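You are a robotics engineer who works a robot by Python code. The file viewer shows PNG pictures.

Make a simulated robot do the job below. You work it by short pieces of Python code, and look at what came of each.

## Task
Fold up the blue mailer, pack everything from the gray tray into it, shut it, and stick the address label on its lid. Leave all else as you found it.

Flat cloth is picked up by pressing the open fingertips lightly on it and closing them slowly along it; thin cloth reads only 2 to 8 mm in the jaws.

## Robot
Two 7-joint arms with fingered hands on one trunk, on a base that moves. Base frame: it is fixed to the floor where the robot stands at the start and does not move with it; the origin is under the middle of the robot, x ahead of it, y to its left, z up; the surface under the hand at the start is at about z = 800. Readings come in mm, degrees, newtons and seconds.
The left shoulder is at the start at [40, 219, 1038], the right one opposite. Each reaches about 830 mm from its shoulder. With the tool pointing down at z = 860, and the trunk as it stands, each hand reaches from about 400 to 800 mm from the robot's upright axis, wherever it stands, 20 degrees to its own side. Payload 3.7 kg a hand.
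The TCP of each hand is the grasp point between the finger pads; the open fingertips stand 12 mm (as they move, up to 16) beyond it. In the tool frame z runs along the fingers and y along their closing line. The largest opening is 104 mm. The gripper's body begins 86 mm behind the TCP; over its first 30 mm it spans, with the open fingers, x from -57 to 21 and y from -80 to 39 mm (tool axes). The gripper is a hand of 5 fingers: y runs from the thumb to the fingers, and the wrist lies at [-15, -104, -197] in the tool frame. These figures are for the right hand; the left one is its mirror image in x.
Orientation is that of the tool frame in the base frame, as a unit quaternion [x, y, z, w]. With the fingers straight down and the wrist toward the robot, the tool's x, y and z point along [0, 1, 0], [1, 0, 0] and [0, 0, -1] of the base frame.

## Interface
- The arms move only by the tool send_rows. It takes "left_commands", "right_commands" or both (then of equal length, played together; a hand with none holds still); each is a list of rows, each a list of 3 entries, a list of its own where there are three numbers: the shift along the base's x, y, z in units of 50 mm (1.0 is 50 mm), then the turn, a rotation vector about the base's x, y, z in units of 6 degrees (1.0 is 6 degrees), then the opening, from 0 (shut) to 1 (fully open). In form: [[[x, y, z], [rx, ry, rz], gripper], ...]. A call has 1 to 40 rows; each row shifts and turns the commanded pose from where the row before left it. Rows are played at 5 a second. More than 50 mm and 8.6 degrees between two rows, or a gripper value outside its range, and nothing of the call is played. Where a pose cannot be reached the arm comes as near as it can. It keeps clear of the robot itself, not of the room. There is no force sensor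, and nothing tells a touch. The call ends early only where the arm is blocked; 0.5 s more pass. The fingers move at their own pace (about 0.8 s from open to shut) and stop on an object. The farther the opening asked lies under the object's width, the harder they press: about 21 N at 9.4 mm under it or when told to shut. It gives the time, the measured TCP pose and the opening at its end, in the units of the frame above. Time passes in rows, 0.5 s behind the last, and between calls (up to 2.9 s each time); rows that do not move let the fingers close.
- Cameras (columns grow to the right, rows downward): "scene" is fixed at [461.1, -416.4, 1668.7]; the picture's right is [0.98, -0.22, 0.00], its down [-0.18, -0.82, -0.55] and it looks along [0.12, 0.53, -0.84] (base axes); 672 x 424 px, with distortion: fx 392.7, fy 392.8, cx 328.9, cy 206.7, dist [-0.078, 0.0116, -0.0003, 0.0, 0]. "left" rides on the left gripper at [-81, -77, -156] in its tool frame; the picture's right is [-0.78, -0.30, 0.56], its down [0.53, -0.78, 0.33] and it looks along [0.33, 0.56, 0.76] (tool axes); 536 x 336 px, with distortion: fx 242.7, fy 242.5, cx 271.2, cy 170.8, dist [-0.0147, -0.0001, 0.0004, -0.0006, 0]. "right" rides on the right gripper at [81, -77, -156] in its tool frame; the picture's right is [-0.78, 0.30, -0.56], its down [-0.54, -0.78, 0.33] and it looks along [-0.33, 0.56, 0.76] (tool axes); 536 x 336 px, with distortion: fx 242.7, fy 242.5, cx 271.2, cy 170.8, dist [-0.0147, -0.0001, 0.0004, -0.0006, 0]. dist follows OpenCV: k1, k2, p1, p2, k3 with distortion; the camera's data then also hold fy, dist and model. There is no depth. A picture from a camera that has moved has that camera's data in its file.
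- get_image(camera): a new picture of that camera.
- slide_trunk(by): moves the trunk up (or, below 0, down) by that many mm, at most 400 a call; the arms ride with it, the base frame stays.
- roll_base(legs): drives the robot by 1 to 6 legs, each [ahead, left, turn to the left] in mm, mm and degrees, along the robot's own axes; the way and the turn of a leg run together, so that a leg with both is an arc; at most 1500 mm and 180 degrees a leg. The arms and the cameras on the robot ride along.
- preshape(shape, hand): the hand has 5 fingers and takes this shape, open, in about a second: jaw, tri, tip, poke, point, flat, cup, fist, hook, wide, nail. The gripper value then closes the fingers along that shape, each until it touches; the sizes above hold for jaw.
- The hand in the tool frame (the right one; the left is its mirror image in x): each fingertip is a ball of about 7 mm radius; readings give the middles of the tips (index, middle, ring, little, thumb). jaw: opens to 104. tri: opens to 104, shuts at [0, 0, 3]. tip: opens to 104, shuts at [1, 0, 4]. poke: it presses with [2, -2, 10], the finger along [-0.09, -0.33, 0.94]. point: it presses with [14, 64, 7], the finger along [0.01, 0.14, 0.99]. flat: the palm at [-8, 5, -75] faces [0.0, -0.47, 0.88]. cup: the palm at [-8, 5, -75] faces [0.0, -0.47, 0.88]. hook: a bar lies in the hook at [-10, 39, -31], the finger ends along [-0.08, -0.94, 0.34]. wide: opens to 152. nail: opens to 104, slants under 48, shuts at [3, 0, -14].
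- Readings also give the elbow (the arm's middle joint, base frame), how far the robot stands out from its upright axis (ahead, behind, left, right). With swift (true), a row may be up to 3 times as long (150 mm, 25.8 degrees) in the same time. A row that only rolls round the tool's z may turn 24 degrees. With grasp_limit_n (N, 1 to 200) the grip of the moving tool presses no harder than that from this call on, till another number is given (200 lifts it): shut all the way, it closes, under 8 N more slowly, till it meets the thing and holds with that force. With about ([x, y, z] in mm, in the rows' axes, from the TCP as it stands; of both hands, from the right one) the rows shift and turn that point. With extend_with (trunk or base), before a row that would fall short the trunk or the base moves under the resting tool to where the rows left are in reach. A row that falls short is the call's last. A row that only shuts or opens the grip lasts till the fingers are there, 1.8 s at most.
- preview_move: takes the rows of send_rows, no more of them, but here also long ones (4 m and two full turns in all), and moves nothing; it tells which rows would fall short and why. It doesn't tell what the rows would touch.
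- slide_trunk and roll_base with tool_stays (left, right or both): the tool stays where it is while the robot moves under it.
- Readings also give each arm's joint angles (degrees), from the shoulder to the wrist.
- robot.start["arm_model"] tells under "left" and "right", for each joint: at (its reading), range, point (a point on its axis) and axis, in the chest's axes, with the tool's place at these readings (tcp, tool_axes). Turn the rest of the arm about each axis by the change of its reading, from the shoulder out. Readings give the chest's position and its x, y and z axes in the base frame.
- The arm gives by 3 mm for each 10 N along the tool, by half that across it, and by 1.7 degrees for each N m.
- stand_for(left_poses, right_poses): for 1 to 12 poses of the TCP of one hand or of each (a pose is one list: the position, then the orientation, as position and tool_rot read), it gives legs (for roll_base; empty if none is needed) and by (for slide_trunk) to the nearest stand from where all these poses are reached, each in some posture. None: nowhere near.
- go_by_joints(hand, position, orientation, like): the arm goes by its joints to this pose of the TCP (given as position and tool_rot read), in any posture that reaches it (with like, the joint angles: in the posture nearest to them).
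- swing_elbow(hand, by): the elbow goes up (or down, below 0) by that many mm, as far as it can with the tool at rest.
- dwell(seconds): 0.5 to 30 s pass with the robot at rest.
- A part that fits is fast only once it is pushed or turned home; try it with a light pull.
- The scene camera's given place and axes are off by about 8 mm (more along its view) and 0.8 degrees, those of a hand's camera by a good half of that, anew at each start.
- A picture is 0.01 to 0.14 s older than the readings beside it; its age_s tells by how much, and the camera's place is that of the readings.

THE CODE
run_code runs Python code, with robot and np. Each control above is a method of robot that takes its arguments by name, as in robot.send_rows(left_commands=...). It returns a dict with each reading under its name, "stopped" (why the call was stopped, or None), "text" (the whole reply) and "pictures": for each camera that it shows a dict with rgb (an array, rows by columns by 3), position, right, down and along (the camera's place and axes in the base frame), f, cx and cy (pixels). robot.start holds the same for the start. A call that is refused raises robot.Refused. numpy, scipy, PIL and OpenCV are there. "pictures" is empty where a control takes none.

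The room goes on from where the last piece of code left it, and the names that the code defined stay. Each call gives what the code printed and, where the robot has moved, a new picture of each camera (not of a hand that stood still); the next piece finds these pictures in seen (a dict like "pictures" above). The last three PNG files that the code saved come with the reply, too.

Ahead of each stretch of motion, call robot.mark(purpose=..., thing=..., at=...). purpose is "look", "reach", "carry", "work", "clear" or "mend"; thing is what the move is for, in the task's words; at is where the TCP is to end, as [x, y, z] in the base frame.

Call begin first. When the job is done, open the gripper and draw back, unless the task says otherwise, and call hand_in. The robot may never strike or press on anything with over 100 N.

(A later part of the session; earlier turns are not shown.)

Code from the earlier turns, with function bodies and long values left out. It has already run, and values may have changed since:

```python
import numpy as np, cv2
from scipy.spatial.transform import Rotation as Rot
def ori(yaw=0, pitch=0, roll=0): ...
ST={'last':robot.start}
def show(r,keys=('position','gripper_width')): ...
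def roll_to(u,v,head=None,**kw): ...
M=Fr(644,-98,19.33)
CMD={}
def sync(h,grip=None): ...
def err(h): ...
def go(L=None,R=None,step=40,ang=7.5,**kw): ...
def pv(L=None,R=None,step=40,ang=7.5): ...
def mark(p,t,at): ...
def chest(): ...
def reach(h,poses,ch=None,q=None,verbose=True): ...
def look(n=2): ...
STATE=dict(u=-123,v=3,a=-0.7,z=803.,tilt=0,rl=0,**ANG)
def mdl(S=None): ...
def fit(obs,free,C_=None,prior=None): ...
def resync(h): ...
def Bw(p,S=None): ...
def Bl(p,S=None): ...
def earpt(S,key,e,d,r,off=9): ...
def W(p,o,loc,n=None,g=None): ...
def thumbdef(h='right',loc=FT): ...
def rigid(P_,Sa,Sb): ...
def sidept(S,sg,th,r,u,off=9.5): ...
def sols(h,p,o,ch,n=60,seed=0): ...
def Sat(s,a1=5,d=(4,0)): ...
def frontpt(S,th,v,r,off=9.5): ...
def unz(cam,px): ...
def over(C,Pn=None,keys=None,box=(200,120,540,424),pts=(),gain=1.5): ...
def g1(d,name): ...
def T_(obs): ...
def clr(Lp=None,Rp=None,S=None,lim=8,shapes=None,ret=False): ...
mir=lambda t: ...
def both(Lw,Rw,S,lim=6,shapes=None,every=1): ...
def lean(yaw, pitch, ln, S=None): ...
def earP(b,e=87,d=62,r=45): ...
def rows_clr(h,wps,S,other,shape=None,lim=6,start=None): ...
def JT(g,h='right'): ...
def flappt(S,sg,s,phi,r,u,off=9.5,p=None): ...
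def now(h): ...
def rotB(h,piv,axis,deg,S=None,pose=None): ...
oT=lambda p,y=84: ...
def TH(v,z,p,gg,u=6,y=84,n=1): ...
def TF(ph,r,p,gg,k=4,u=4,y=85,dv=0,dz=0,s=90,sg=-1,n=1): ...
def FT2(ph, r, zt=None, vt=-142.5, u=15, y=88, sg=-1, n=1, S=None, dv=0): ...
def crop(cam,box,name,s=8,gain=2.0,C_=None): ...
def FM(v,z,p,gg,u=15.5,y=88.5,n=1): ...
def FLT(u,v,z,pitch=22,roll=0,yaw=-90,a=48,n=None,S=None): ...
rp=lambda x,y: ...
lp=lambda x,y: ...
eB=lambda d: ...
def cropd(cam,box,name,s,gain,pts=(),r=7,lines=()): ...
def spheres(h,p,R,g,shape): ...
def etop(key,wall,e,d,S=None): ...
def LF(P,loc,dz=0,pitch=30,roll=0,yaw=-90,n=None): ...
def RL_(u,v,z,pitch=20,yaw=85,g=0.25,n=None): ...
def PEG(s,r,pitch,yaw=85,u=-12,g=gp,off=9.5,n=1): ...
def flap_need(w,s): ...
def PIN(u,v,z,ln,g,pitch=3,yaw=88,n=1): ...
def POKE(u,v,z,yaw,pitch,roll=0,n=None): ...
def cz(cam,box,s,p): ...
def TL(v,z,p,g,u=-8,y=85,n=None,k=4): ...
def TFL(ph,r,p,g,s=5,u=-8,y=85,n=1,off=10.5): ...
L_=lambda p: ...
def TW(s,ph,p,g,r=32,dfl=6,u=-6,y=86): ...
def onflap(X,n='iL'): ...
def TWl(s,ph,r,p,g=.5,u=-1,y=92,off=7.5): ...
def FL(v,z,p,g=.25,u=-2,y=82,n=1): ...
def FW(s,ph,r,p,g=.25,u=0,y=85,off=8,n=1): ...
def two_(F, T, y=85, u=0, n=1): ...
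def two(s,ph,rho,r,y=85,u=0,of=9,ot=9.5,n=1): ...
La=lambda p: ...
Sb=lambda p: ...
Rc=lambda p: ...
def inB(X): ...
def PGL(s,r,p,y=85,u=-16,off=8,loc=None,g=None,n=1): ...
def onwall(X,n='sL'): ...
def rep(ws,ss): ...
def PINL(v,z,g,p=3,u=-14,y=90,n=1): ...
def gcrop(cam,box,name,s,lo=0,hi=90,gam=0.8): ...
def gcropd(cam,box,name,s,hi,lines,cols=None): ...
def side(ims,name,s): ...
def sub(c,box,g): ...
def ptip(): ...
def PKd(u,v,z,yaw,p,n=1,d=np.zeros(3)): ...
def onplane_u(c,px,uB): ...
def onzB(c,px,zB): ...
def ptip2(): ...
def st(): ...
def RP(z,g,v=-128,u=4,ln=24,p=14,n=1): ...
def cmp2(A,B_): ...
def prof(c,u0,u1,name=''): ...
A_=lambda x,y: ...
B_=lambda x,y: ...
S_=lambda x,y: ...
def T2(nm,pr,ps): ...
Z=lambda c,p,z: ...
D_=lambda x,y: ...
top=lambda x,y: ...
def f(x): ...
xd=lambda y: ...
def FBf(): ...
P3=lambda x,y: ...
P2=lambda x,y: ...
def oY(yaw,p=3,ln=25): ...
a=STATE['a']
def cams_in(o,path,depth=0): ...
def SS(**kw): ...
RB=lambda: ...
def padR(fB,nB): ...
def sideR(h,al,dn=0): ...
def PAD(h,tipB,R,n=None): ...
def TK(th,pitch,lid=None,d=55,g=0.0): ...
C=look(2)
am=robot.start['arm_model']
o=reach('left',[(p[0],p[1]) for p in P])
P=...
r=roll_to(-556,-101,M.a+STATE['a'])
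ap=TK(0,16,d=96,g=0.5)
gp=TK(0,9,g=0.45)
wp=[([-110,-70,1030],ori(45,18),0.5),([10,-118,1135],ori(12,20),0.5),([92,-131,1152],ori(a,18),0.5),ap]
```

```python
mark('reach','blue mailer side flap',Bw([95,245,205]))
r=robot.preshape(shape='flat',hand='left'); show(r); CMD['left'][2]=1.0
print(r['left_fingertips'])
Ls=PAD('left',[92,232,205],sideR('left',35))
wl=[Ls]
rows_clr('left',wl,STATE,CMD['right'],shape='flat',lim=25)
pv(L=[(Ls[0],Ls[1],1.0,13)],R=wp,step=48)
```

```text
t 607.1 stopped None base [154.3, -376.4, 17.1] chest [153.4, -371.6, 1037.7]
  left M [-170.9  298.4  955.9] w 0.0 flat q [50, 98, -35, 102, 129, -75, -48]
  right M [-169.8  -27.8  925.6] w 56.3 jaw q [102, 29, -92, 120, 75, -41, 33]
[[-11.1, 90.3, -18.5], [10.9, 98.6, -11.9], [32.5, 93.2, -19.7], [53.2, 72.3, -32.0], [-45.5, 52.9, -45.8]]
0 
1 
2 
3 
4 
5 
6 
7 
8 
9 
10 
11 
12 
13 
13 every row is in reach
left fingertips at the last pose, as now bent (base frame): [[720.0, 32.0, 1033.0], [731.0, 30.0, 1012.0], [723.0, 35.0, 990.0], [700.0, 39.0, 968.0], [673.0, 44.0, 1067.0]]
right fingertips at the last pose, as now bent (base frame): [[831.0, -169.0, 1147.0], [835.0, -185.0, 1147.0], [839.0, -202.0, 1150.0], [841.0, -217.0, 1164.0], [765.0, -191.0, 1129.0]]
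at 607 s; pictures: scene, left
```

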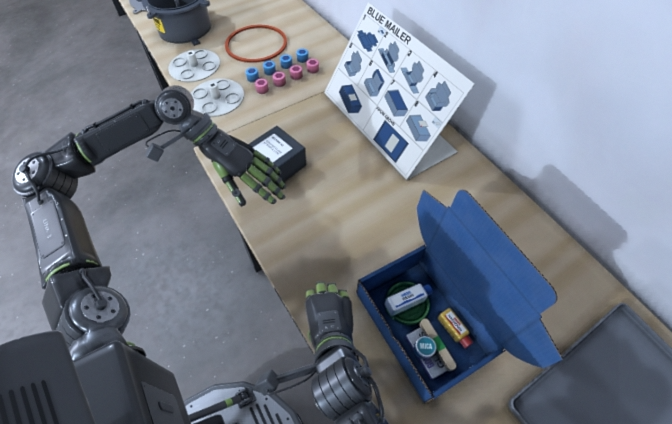

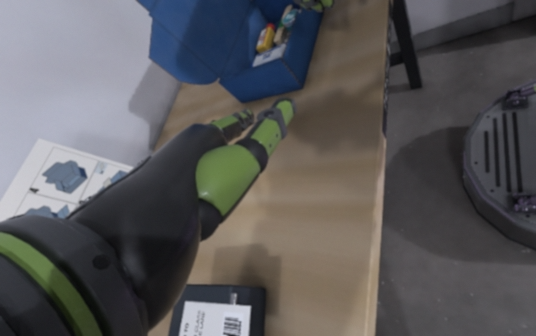

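```python
mark('reach','blue mailer tuck flap',gp[0])
r=go(L=[(Ls[0],Ls[1],1.0,13)],R=wp,step=48)
print(r['left_fingertips'])
C=look(2); over(C,box=(240,120,580,424))
```

```text
t 611.0 stopped None base [154.3, -376.4, 17.1] chest [155.0, -371.5, 1038.0]
  left M [  23.4   75.2 1018.8] w 0.0 flat q [50, 60, -42, 95, 136, -25, 27]
  right M [ 116.2 -128.4 1139.5] w 52.0 jaw q [120, 0, -91, 43, 73, -74, 48]
  err left [-2.1  0.1  0.2] [-0.3 -2.2  0. ] tips [[114.4, 100.1, 1033.2], [128.3, 100.2, 1011.8], [76.3, 126.2, 1060.6]]
  err right [-2.1  3.2 -1.9] [-0.1  0.4 -2.8] tips [[149.4, -125.6, 1144.2], [148.1, -142.6, 1145.0], [84.6, -125.8, 1127.6]]
[[-11.1, 92.6, -20.3], [10.8, 105.7, -19.9], [33.1, 97.2, -23.9], [55.1, 75.4, -35.5], [-40.1, 56.9, -48.0]]
at 611 s; pictures: scene, right, left, a.png, b.png, c.png
```

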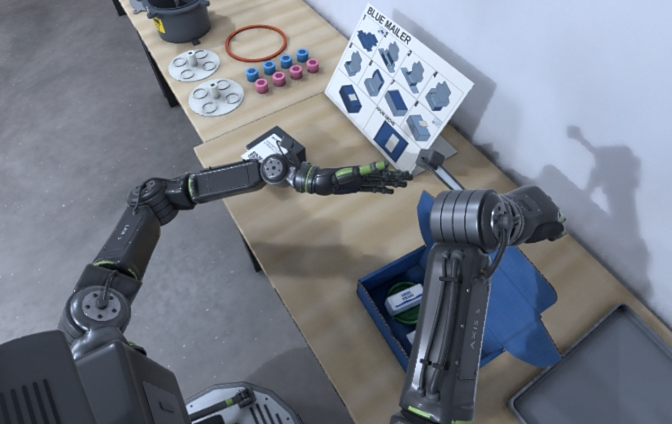

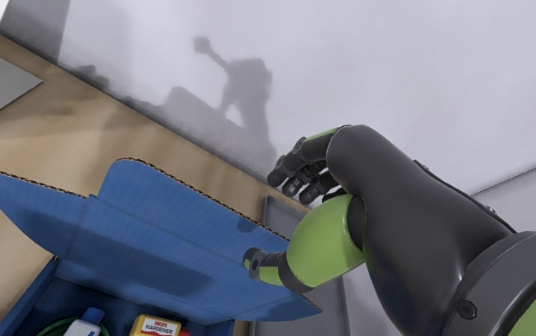

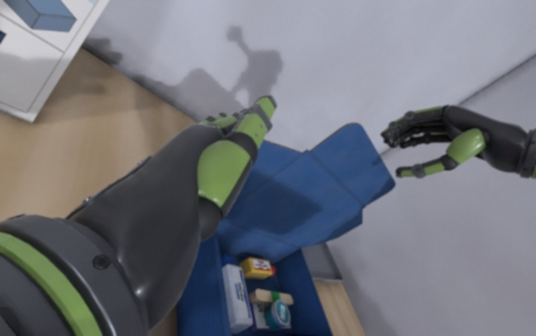

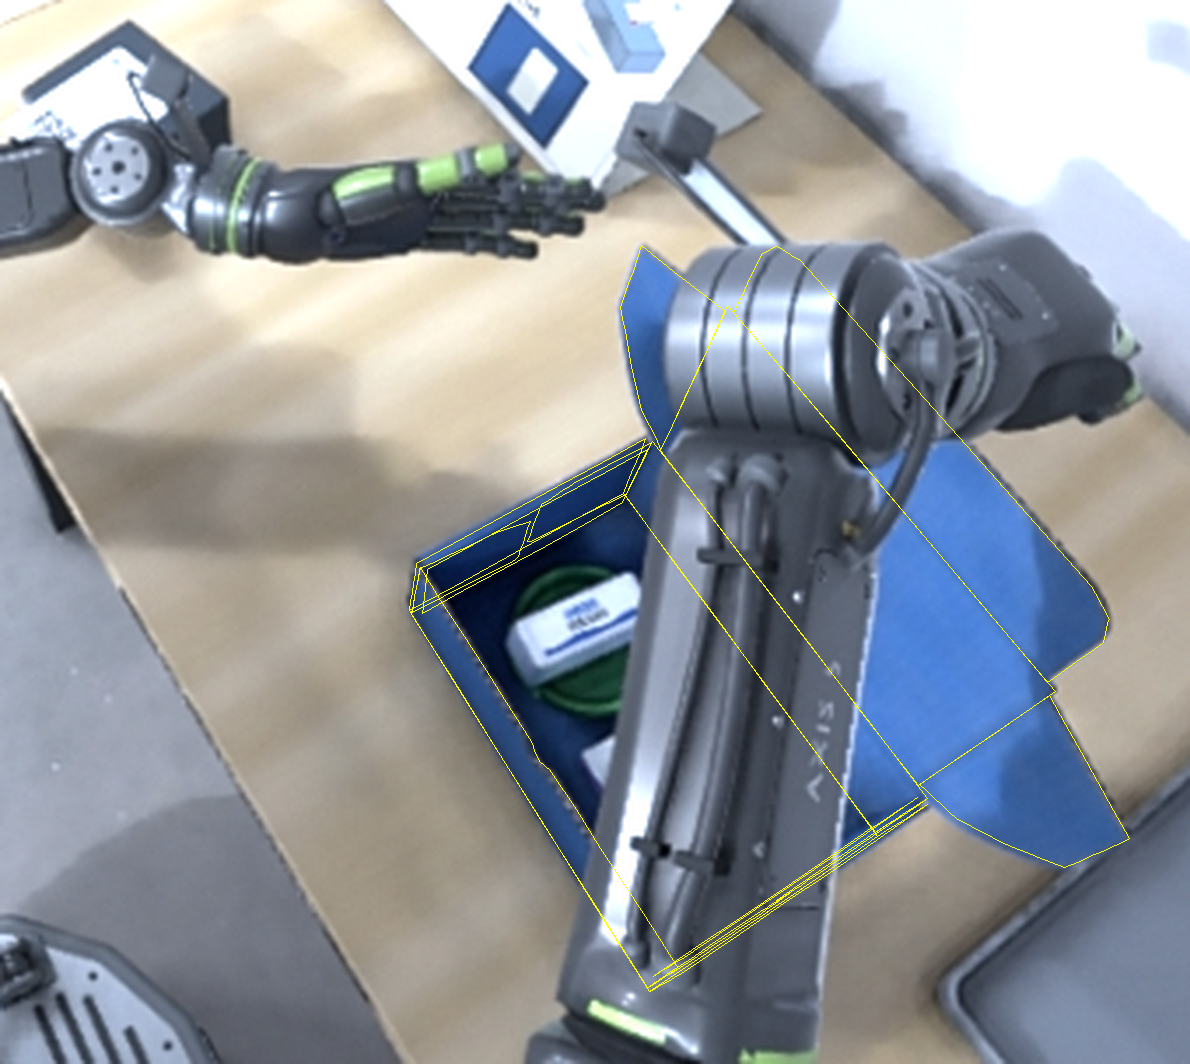

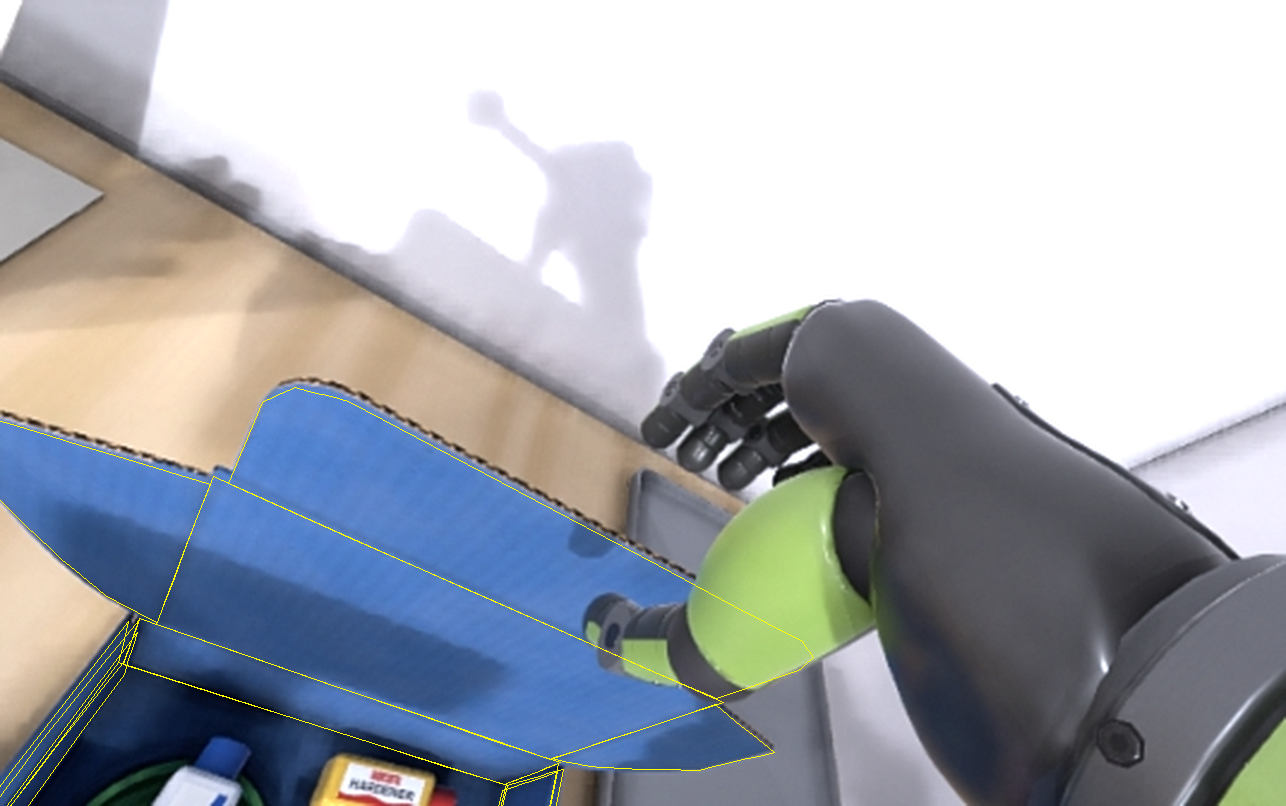

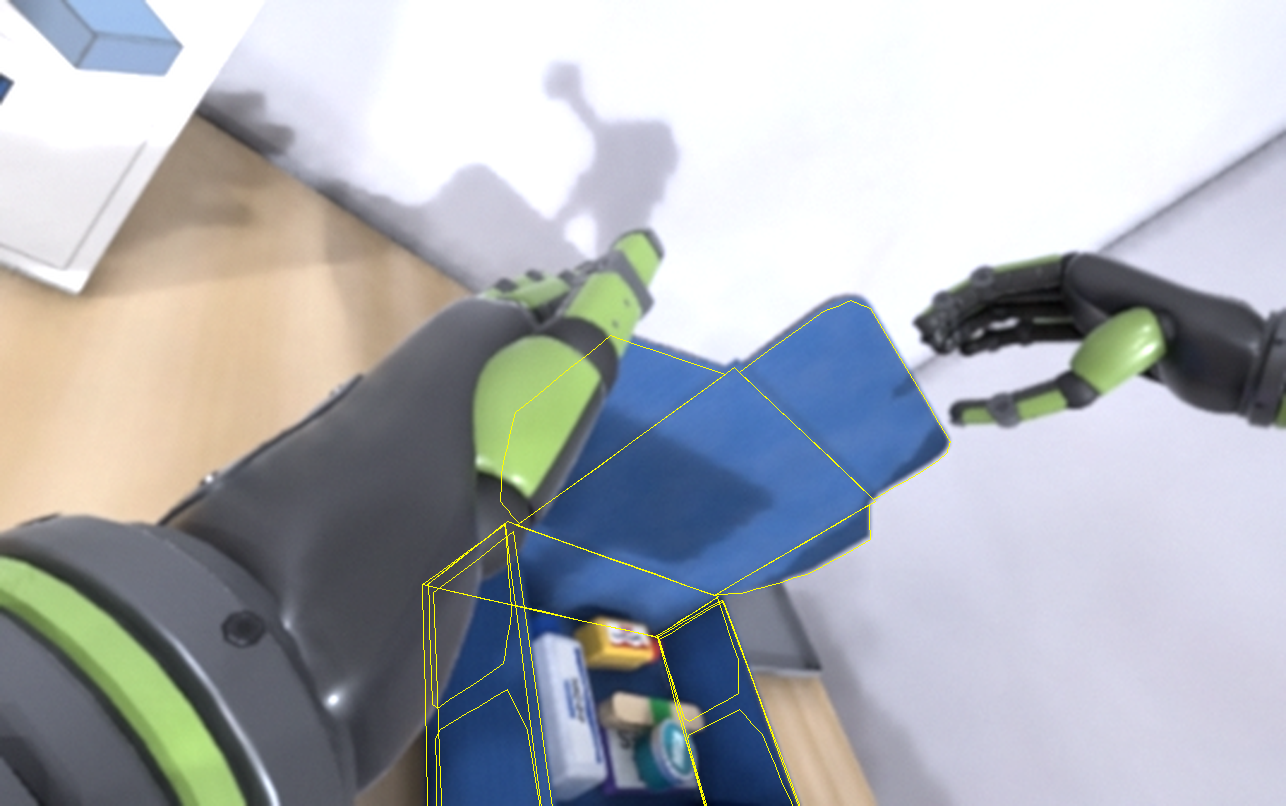

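```python
for h in ('left','right'):
    sync(h); resync(h); print(h,CMD[h][0].round(1),err(h))
STATE['lid']=1.8
gp=TK(0,9,d=55,g=0.42); print(gp[0])
```

```text
left [  25.4   75.4 1019.2] (array([-2. , -0.2, -0.4]), array([0., 0., 0.]))
right [ 117.2 -131.2 1141.6] (array([-1.1,  2.8, -2.1]), array([0., 0., 0.]))
[ 119.48644271 -131.6604531  1100.41072691]
at 611 s; pictures: scene
```

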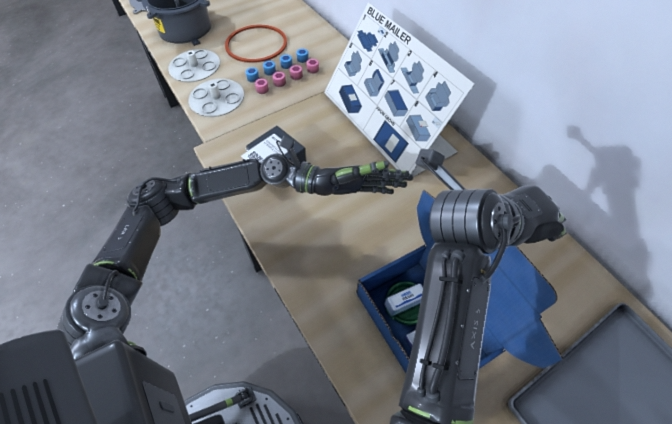

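```python
r=go(R=[(gp[0],gp[1],0.3,2),(None,None,0.0,1)],grasp_limit_n=9)
print(r['right_fingertips'])
C=look(1); crop('left',(220,80,536,300),'a.png',3,1.2,C)
```

```text
t 613.9 stopped None base [154.3, -376.4, 17.1] chest [155.0, -371.3, 1038.0]
  left M [  23.4   76.  1019.5] w 0.0 flat q [50, 60, -42, 95, 136, -26, 27]
  right M [ 117.8 -132.7 1099.6] w 0.0 jaw q [116, 0, -89, 41, 76, -75, 43]
  err right [-1.7 -1.  -0.8] [0.  0.1 0.3] tips [[123.6, -126.6, 1096.3], [122.1, -145.1, 1097.3], [109.8, -132.5, 1095.3]]
[[6.3, 4.9, 4.1], [-12.2, 4.4, 3.0], [-28.3, 4.0, -0.3], [-42.6, 4.6, -12.5], [-0.2, -8.6, 3.0]]
at 614 s; pictures: scene, right, a.png
```

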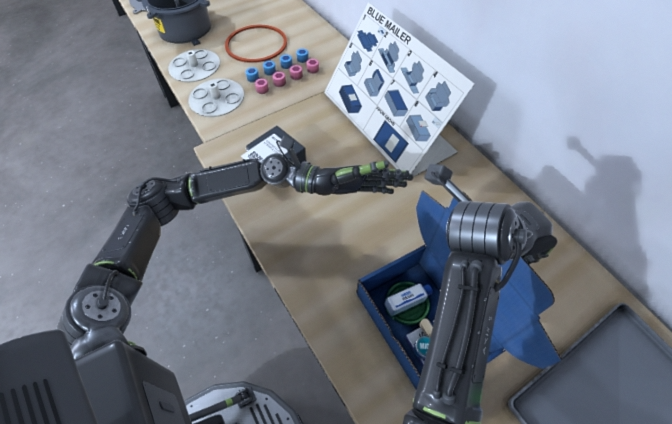

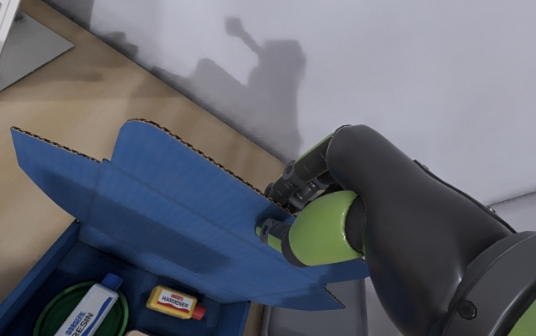

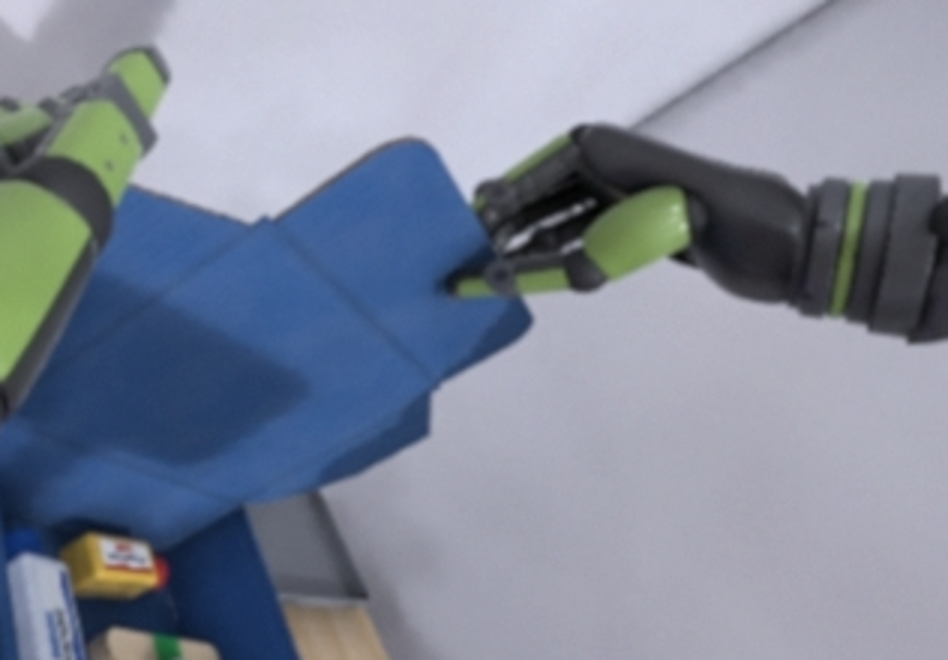

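```python
def TK2(th,pitch,lid=None,d=51.5,g=0.0):
    p,R,g=TK(th,pitch,lid,d,g); return (p-R@np.array([0,-2,3.3]),R,g,1)
mark('work','blue mailer tuck flap',TK2(110,96)[0])
r=go(R=[TK2(6,16),TK2(14,23),TK2(22,30),TK2(30,37),TK2(38,44),TK2(45,50)],ang=8.4)
print(r['right_fingertips'])
C=look(1); over(C,mdl(SS(tuck=45)),box=(240,120,580,424))
```

```text
t 615.5 stopped None base [154.3, -376.4, 17.1] chest [153.6, -372.4, 1036.3]
  left M [  23.4   76.  1019.4] w 0.0 flat q [50, 60, -42, 95, 136, -26, 27]
  right M [  77.5 -130.4 1093.5] w 0.0 jaw q [118, 18, -106, 97, 26, -73, 98]
  err right [-4.1 -0.5  7.6] [-0.2 -0.3  0.5] tips [[83.9, -124.2, 1094.6], [82.6, -140.5, 1095.5], [74.3, -130.5, 1085.0]]
[[6.4, 4.8, 4.0], [-9.9, 5.0, 3.0], [-27.8, 4.8, -0.1], [-42.7, 7.8, -10.9], [-0.2, -8.6, 3.0]]
at 615 s; pictures: scene, right, a.png, b.png, c.png
```

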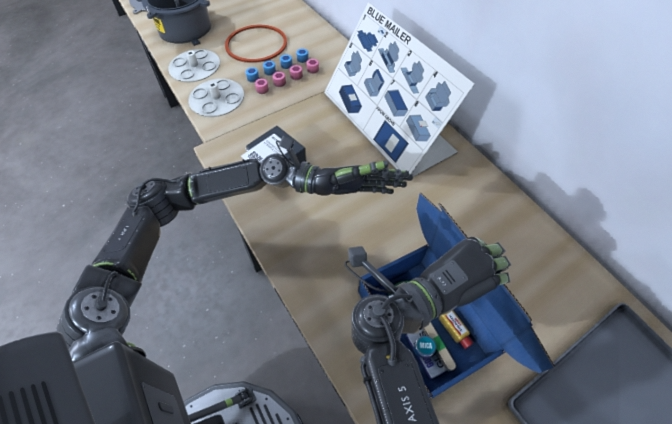

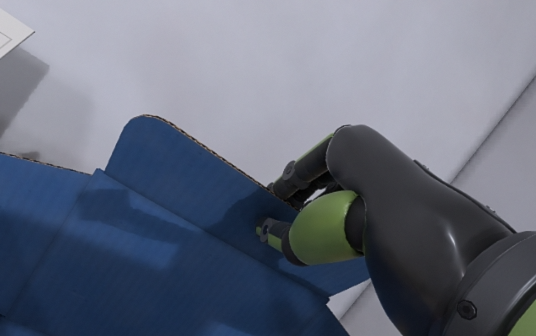

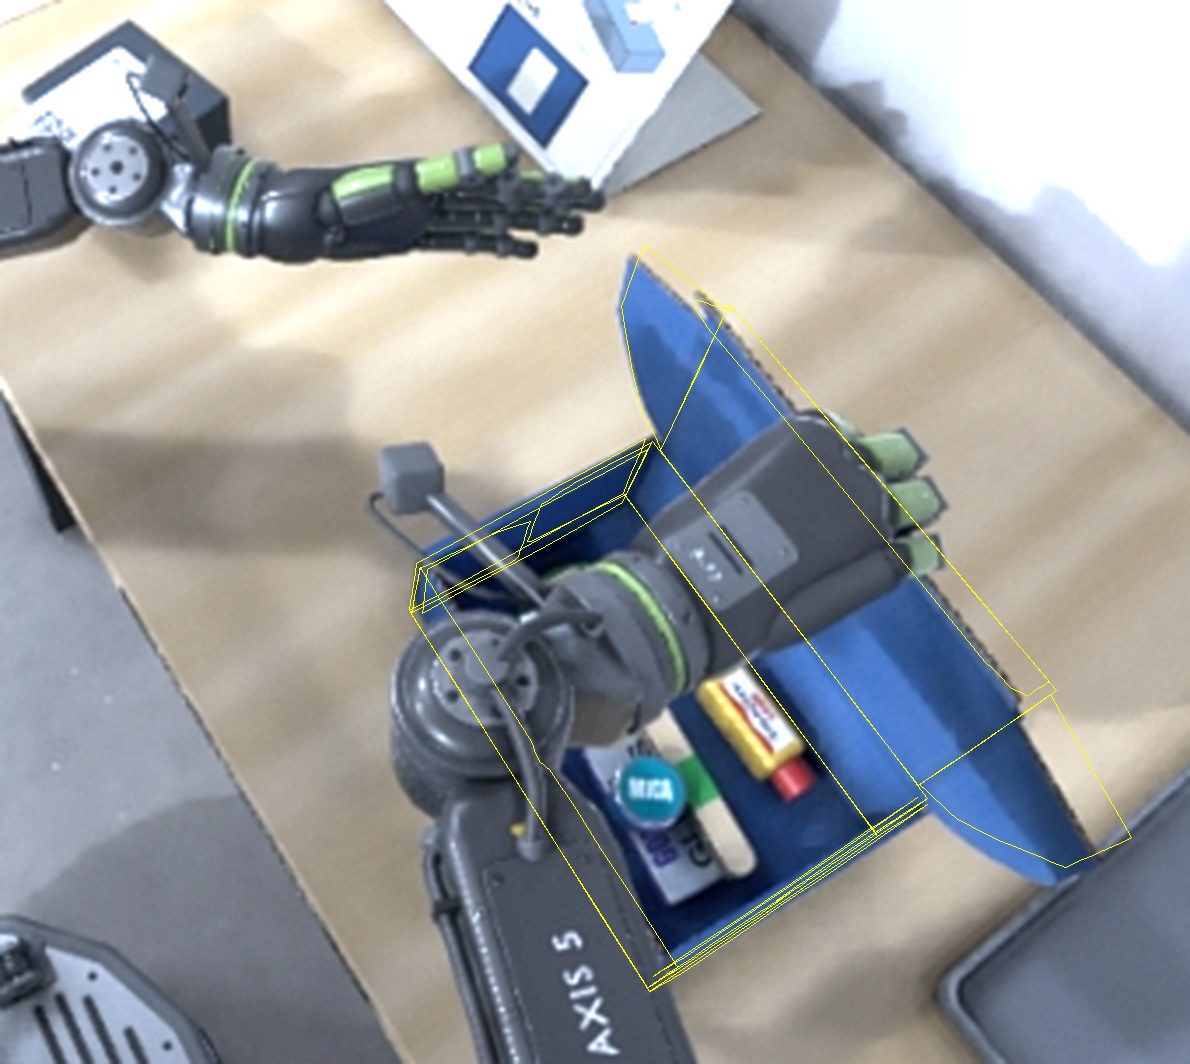

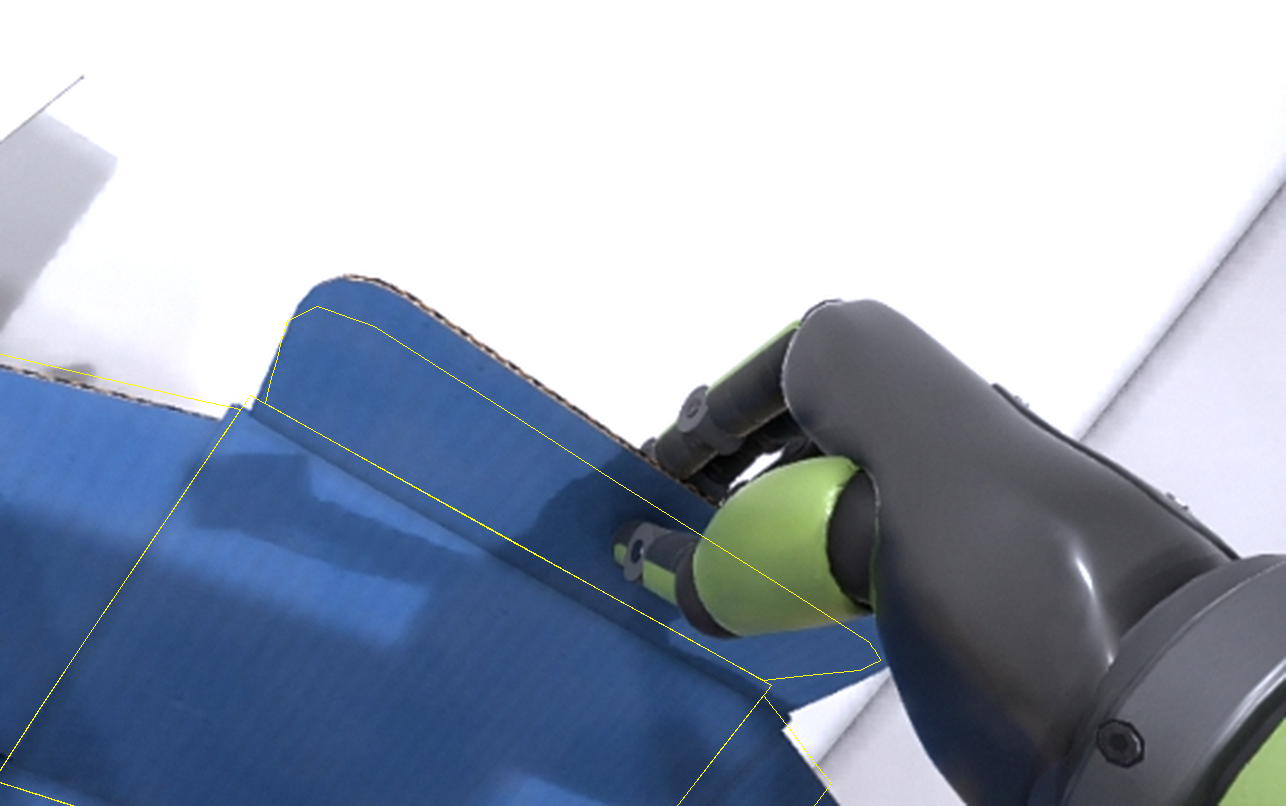

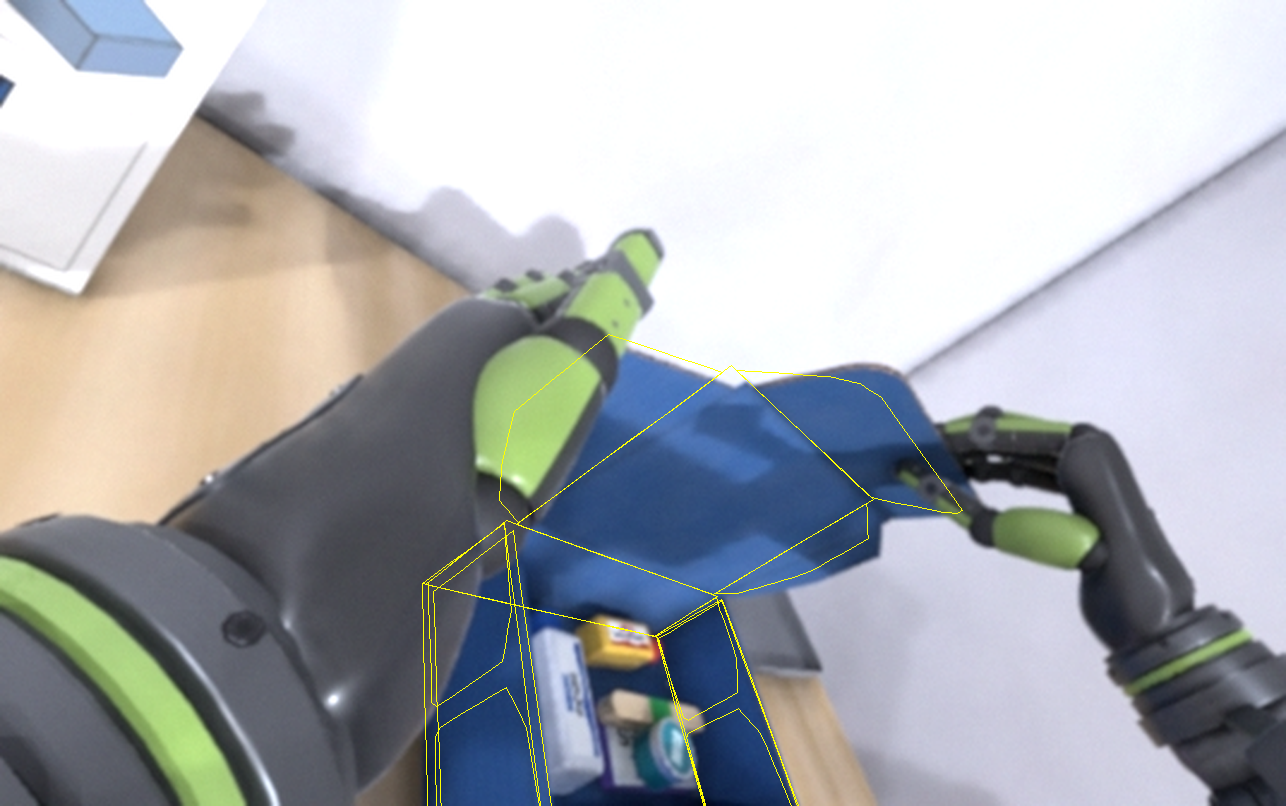

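```python
c=C['right']; Rr=M.R.T@Rot.from_quat(ST['last']['right_tool_rot']).as_matrix()
print(M.l(np.array(c['position']))-Rr@np.array([81,-77,-156]), CMD['right'][0])
fit([('right','lid',(330,121),(237,404)),('left','lid',(330,121),(737,386)),('left','lid',(330,-121),(884,520)),('left','dR',(300,-189.6),(879,555)),('scene','dL',(300,189.6),(630,256)),('right','tuck',((403,96),(403,-96)),(520,380)),('left','tuck',((403,96),(403,-96)),(935,418))],['lid','tuck'])
```

```text
[  78.33397606 -131.84563454 1091.50599324] [  81.64974637 -129.85954395 1085.91990761]
{'lid': 7.0, 'tuck': 26.7} res [3.9 1.6 2.5 3.1 1.5 0.4 5.1]
at 615 s; pictures: none, as the robot has not moved
```

```python
STATE['lid']=1.8; STATE['tuck']=0
wp=[TK2(53,56),TK2(61,62),TK2(70,68),TK2(79,75),TK2(88,82),TK2(97,88),TK2(106,93),TK2(114,97)]
r=go(R=wp,ang=8.4)
print(r['right_fingertips'])
C=look(1); over(C,mdl(SS(tuck=112)),box=(240,120,580,424))
```

```text
t 617.5 stopped None base [154.4, -376.4, 17.1] chest [154.1, -372.0, 1038.8]
  left M [  24.    76.3 1019. ] w 0.0 flat q [50, 60, -42, 95, 136, -26, 26]
  right M [  66.8 -131.4 1028.8] w 0.0 jaw q [94, 11, -122, 89, -40, -102, 122]
  err right [-1.3 -2.2  2.2] [-0.1 -0.3  0.4] tips [[71.2, -126.1, 1034.9], [68.2, -143.0, 1033.7], [70.8, -131.8, 1020.7]]
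[[5.5, 5.5, 5.0], [-11.5, 4.6, 2.5], [-27.8, 4.8, -0.1], [-41.9, 3.6, -13.0], [-0.2, -8.6, 3.0]]
at 617 s; pictures: scene, right, a.png, b.png, c.png
```

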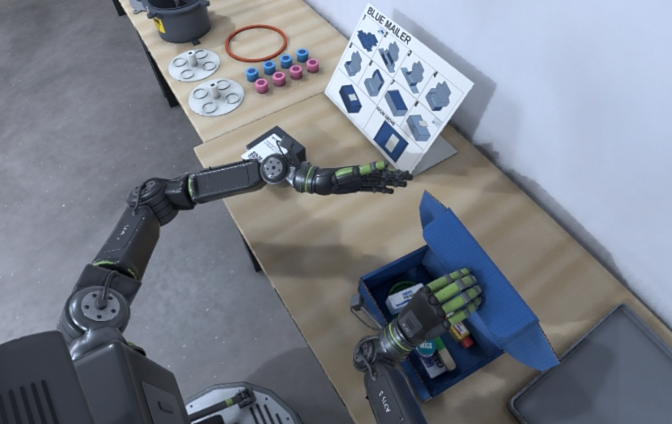

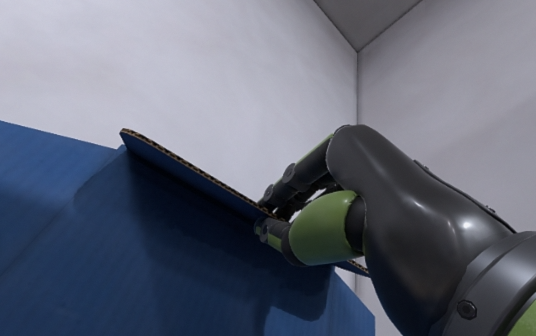

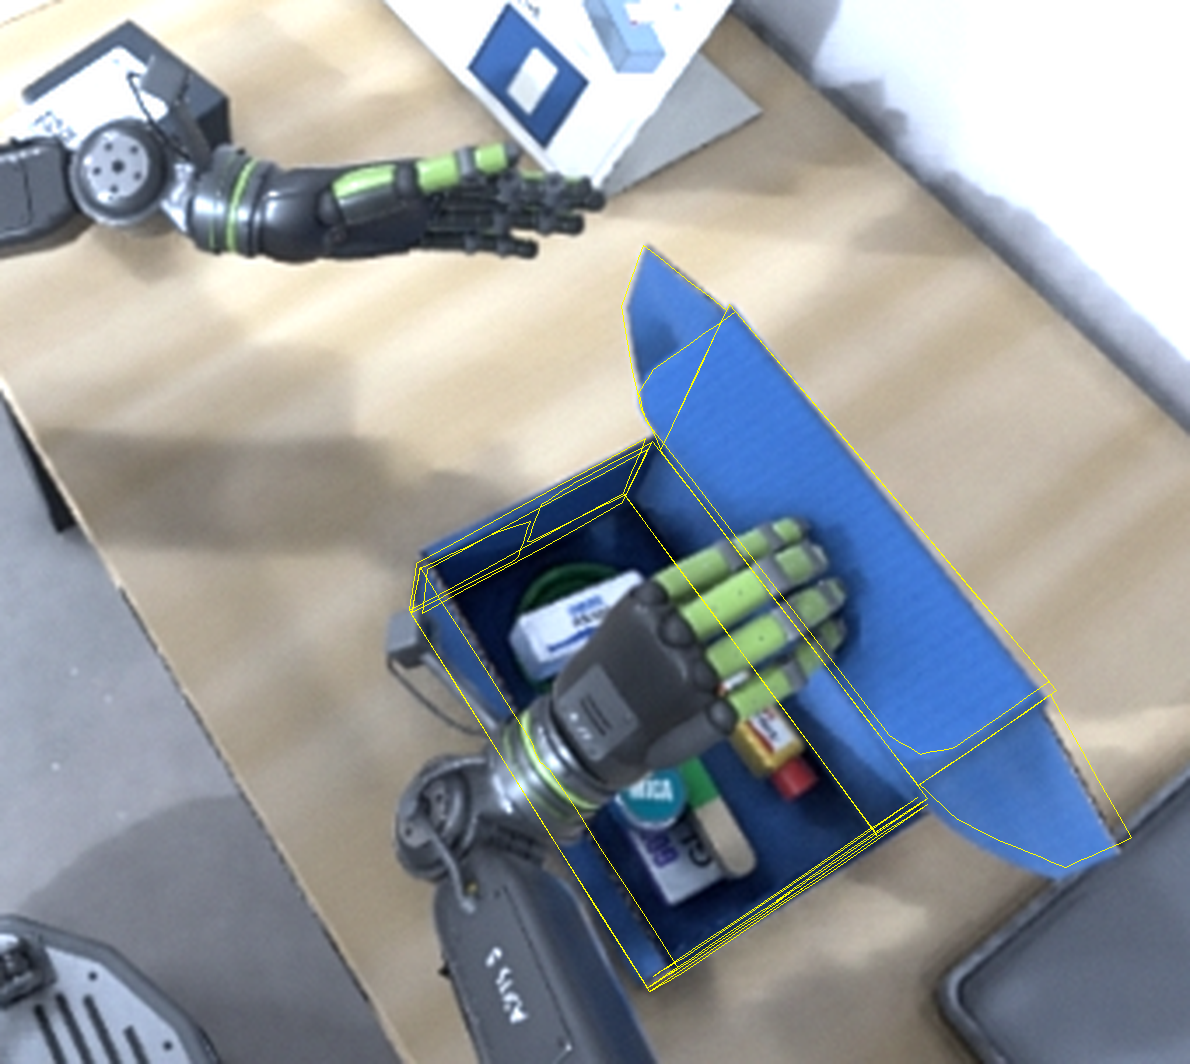

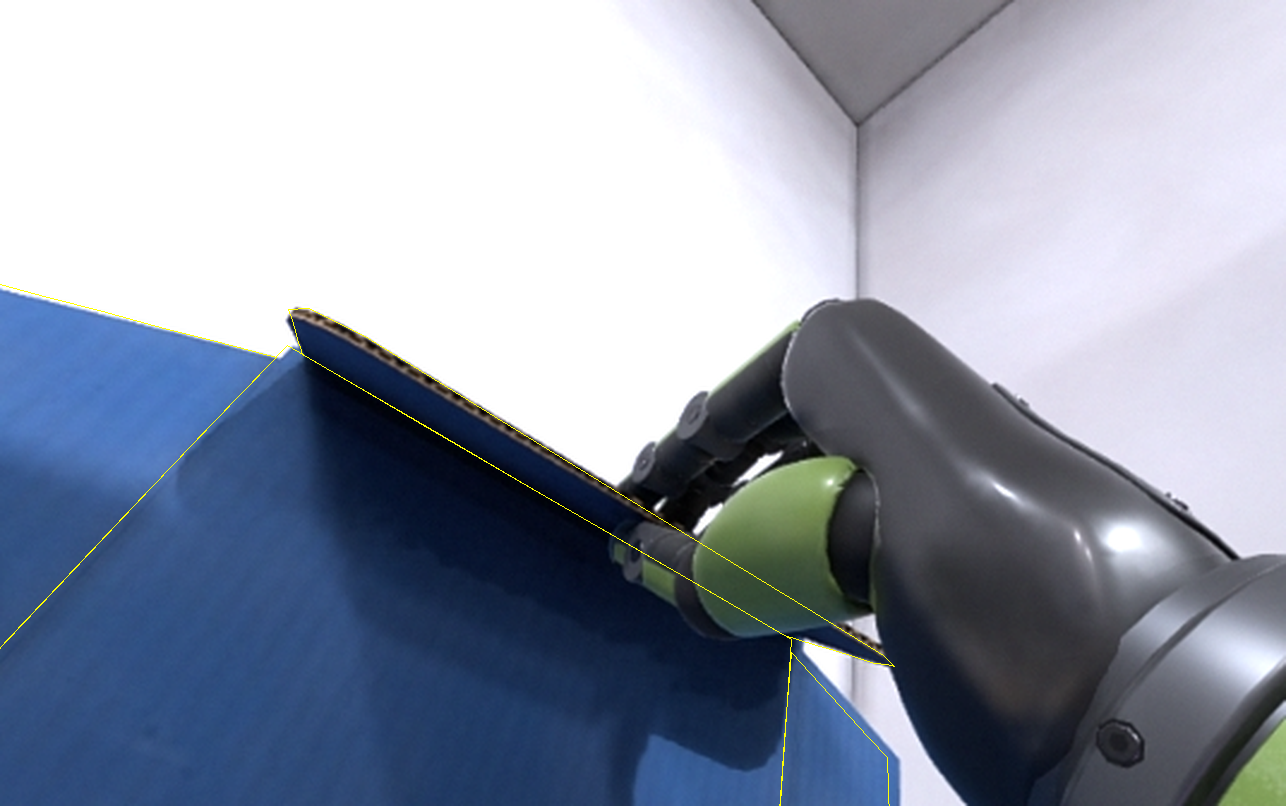

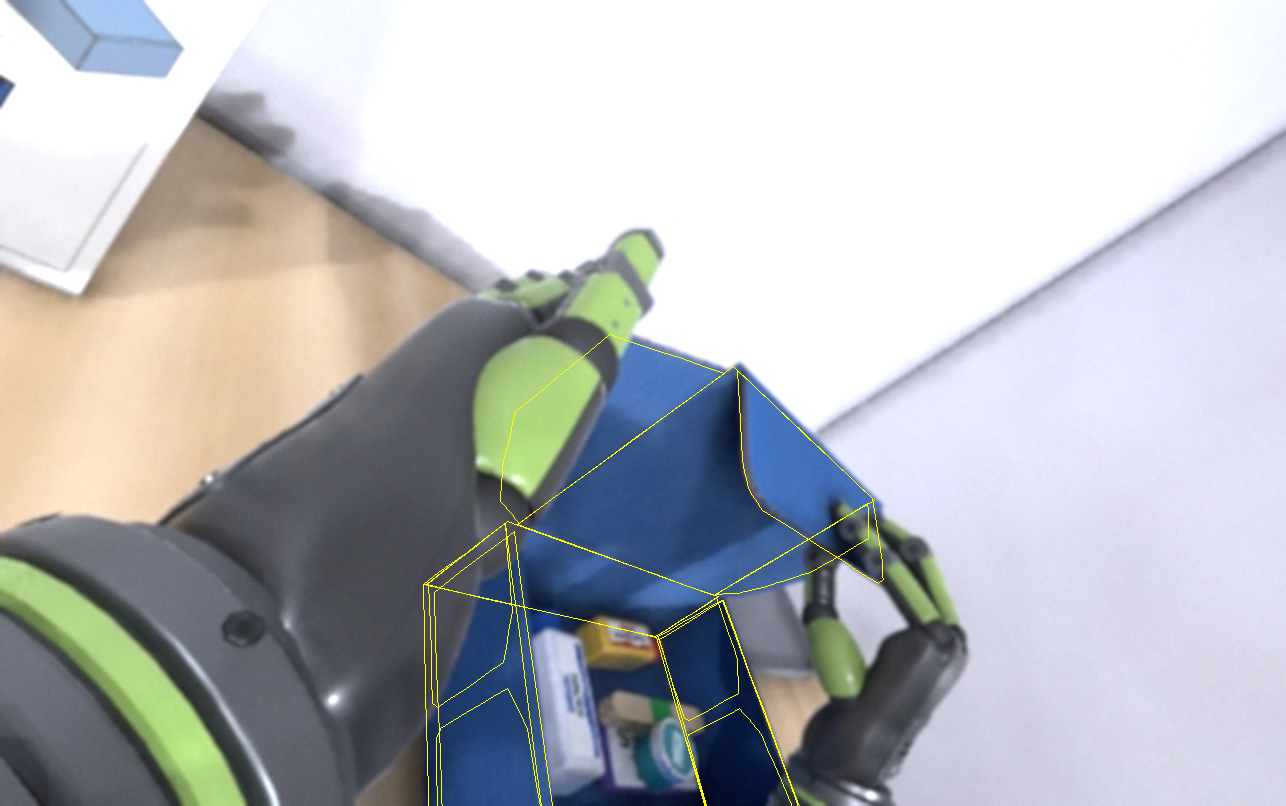

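```python
r=robot.dwell(seconds=2); show(r)
p0=CMD['right'][0].copy()
mark('clear','blue mailer tuck flap',p0+[-75,-40,10])
r=go(R=[(p0+[-1,0,3],ori(a,94),0.5,1),(p0+[-4,0,14],ori(a,90),1.0,2),(None,None,1.0,1),(p0+[-50,0,20],ori(a,88),1.0,2),(p0+[-85,-50,12],ori(a+8,88),1.0,2)])
C=look(1); over(C,mdl(SS(tuck=60)),box=(240,120,580,424))
```

```text
t 619.5 stopped None base [154.3, -376.4, 17.1] chest [154.0, -371.9, 1038.7]
  left M [  23.9   76.4 1019. ] w 0.0 flat q [50, 60, -42, 95, 136, -26, 27]
  right M [  66.7 -131.2 1028.3] w 0.0 jaw q [94, 11, -122, 89, -40, -102, 122]
t 621.6 stopped None base [154.3, -376.4, 17.1] chest [156.2, -371.8, 1038.2]
  left M [  23.9   76.7 1018.3] w 0.0 flat q [50, 60, -41, 95, 136, -26, 27]
  right M [ -16.7 -178.4 1038.2] w 103.6 jaw q [97, 31, -118, 121, -43, -97, 115]
  err right [ 0.2  0.8 -0.4] [-0.1 -0.1  0.2] tips [[-12.1, -171.5, 1097.3], [-10.1, -188.9, 1097.3], [-16.6, -178.4, 978.4]]
at 622 s; pictures: scene, right, a.png, b.png, c.png
```

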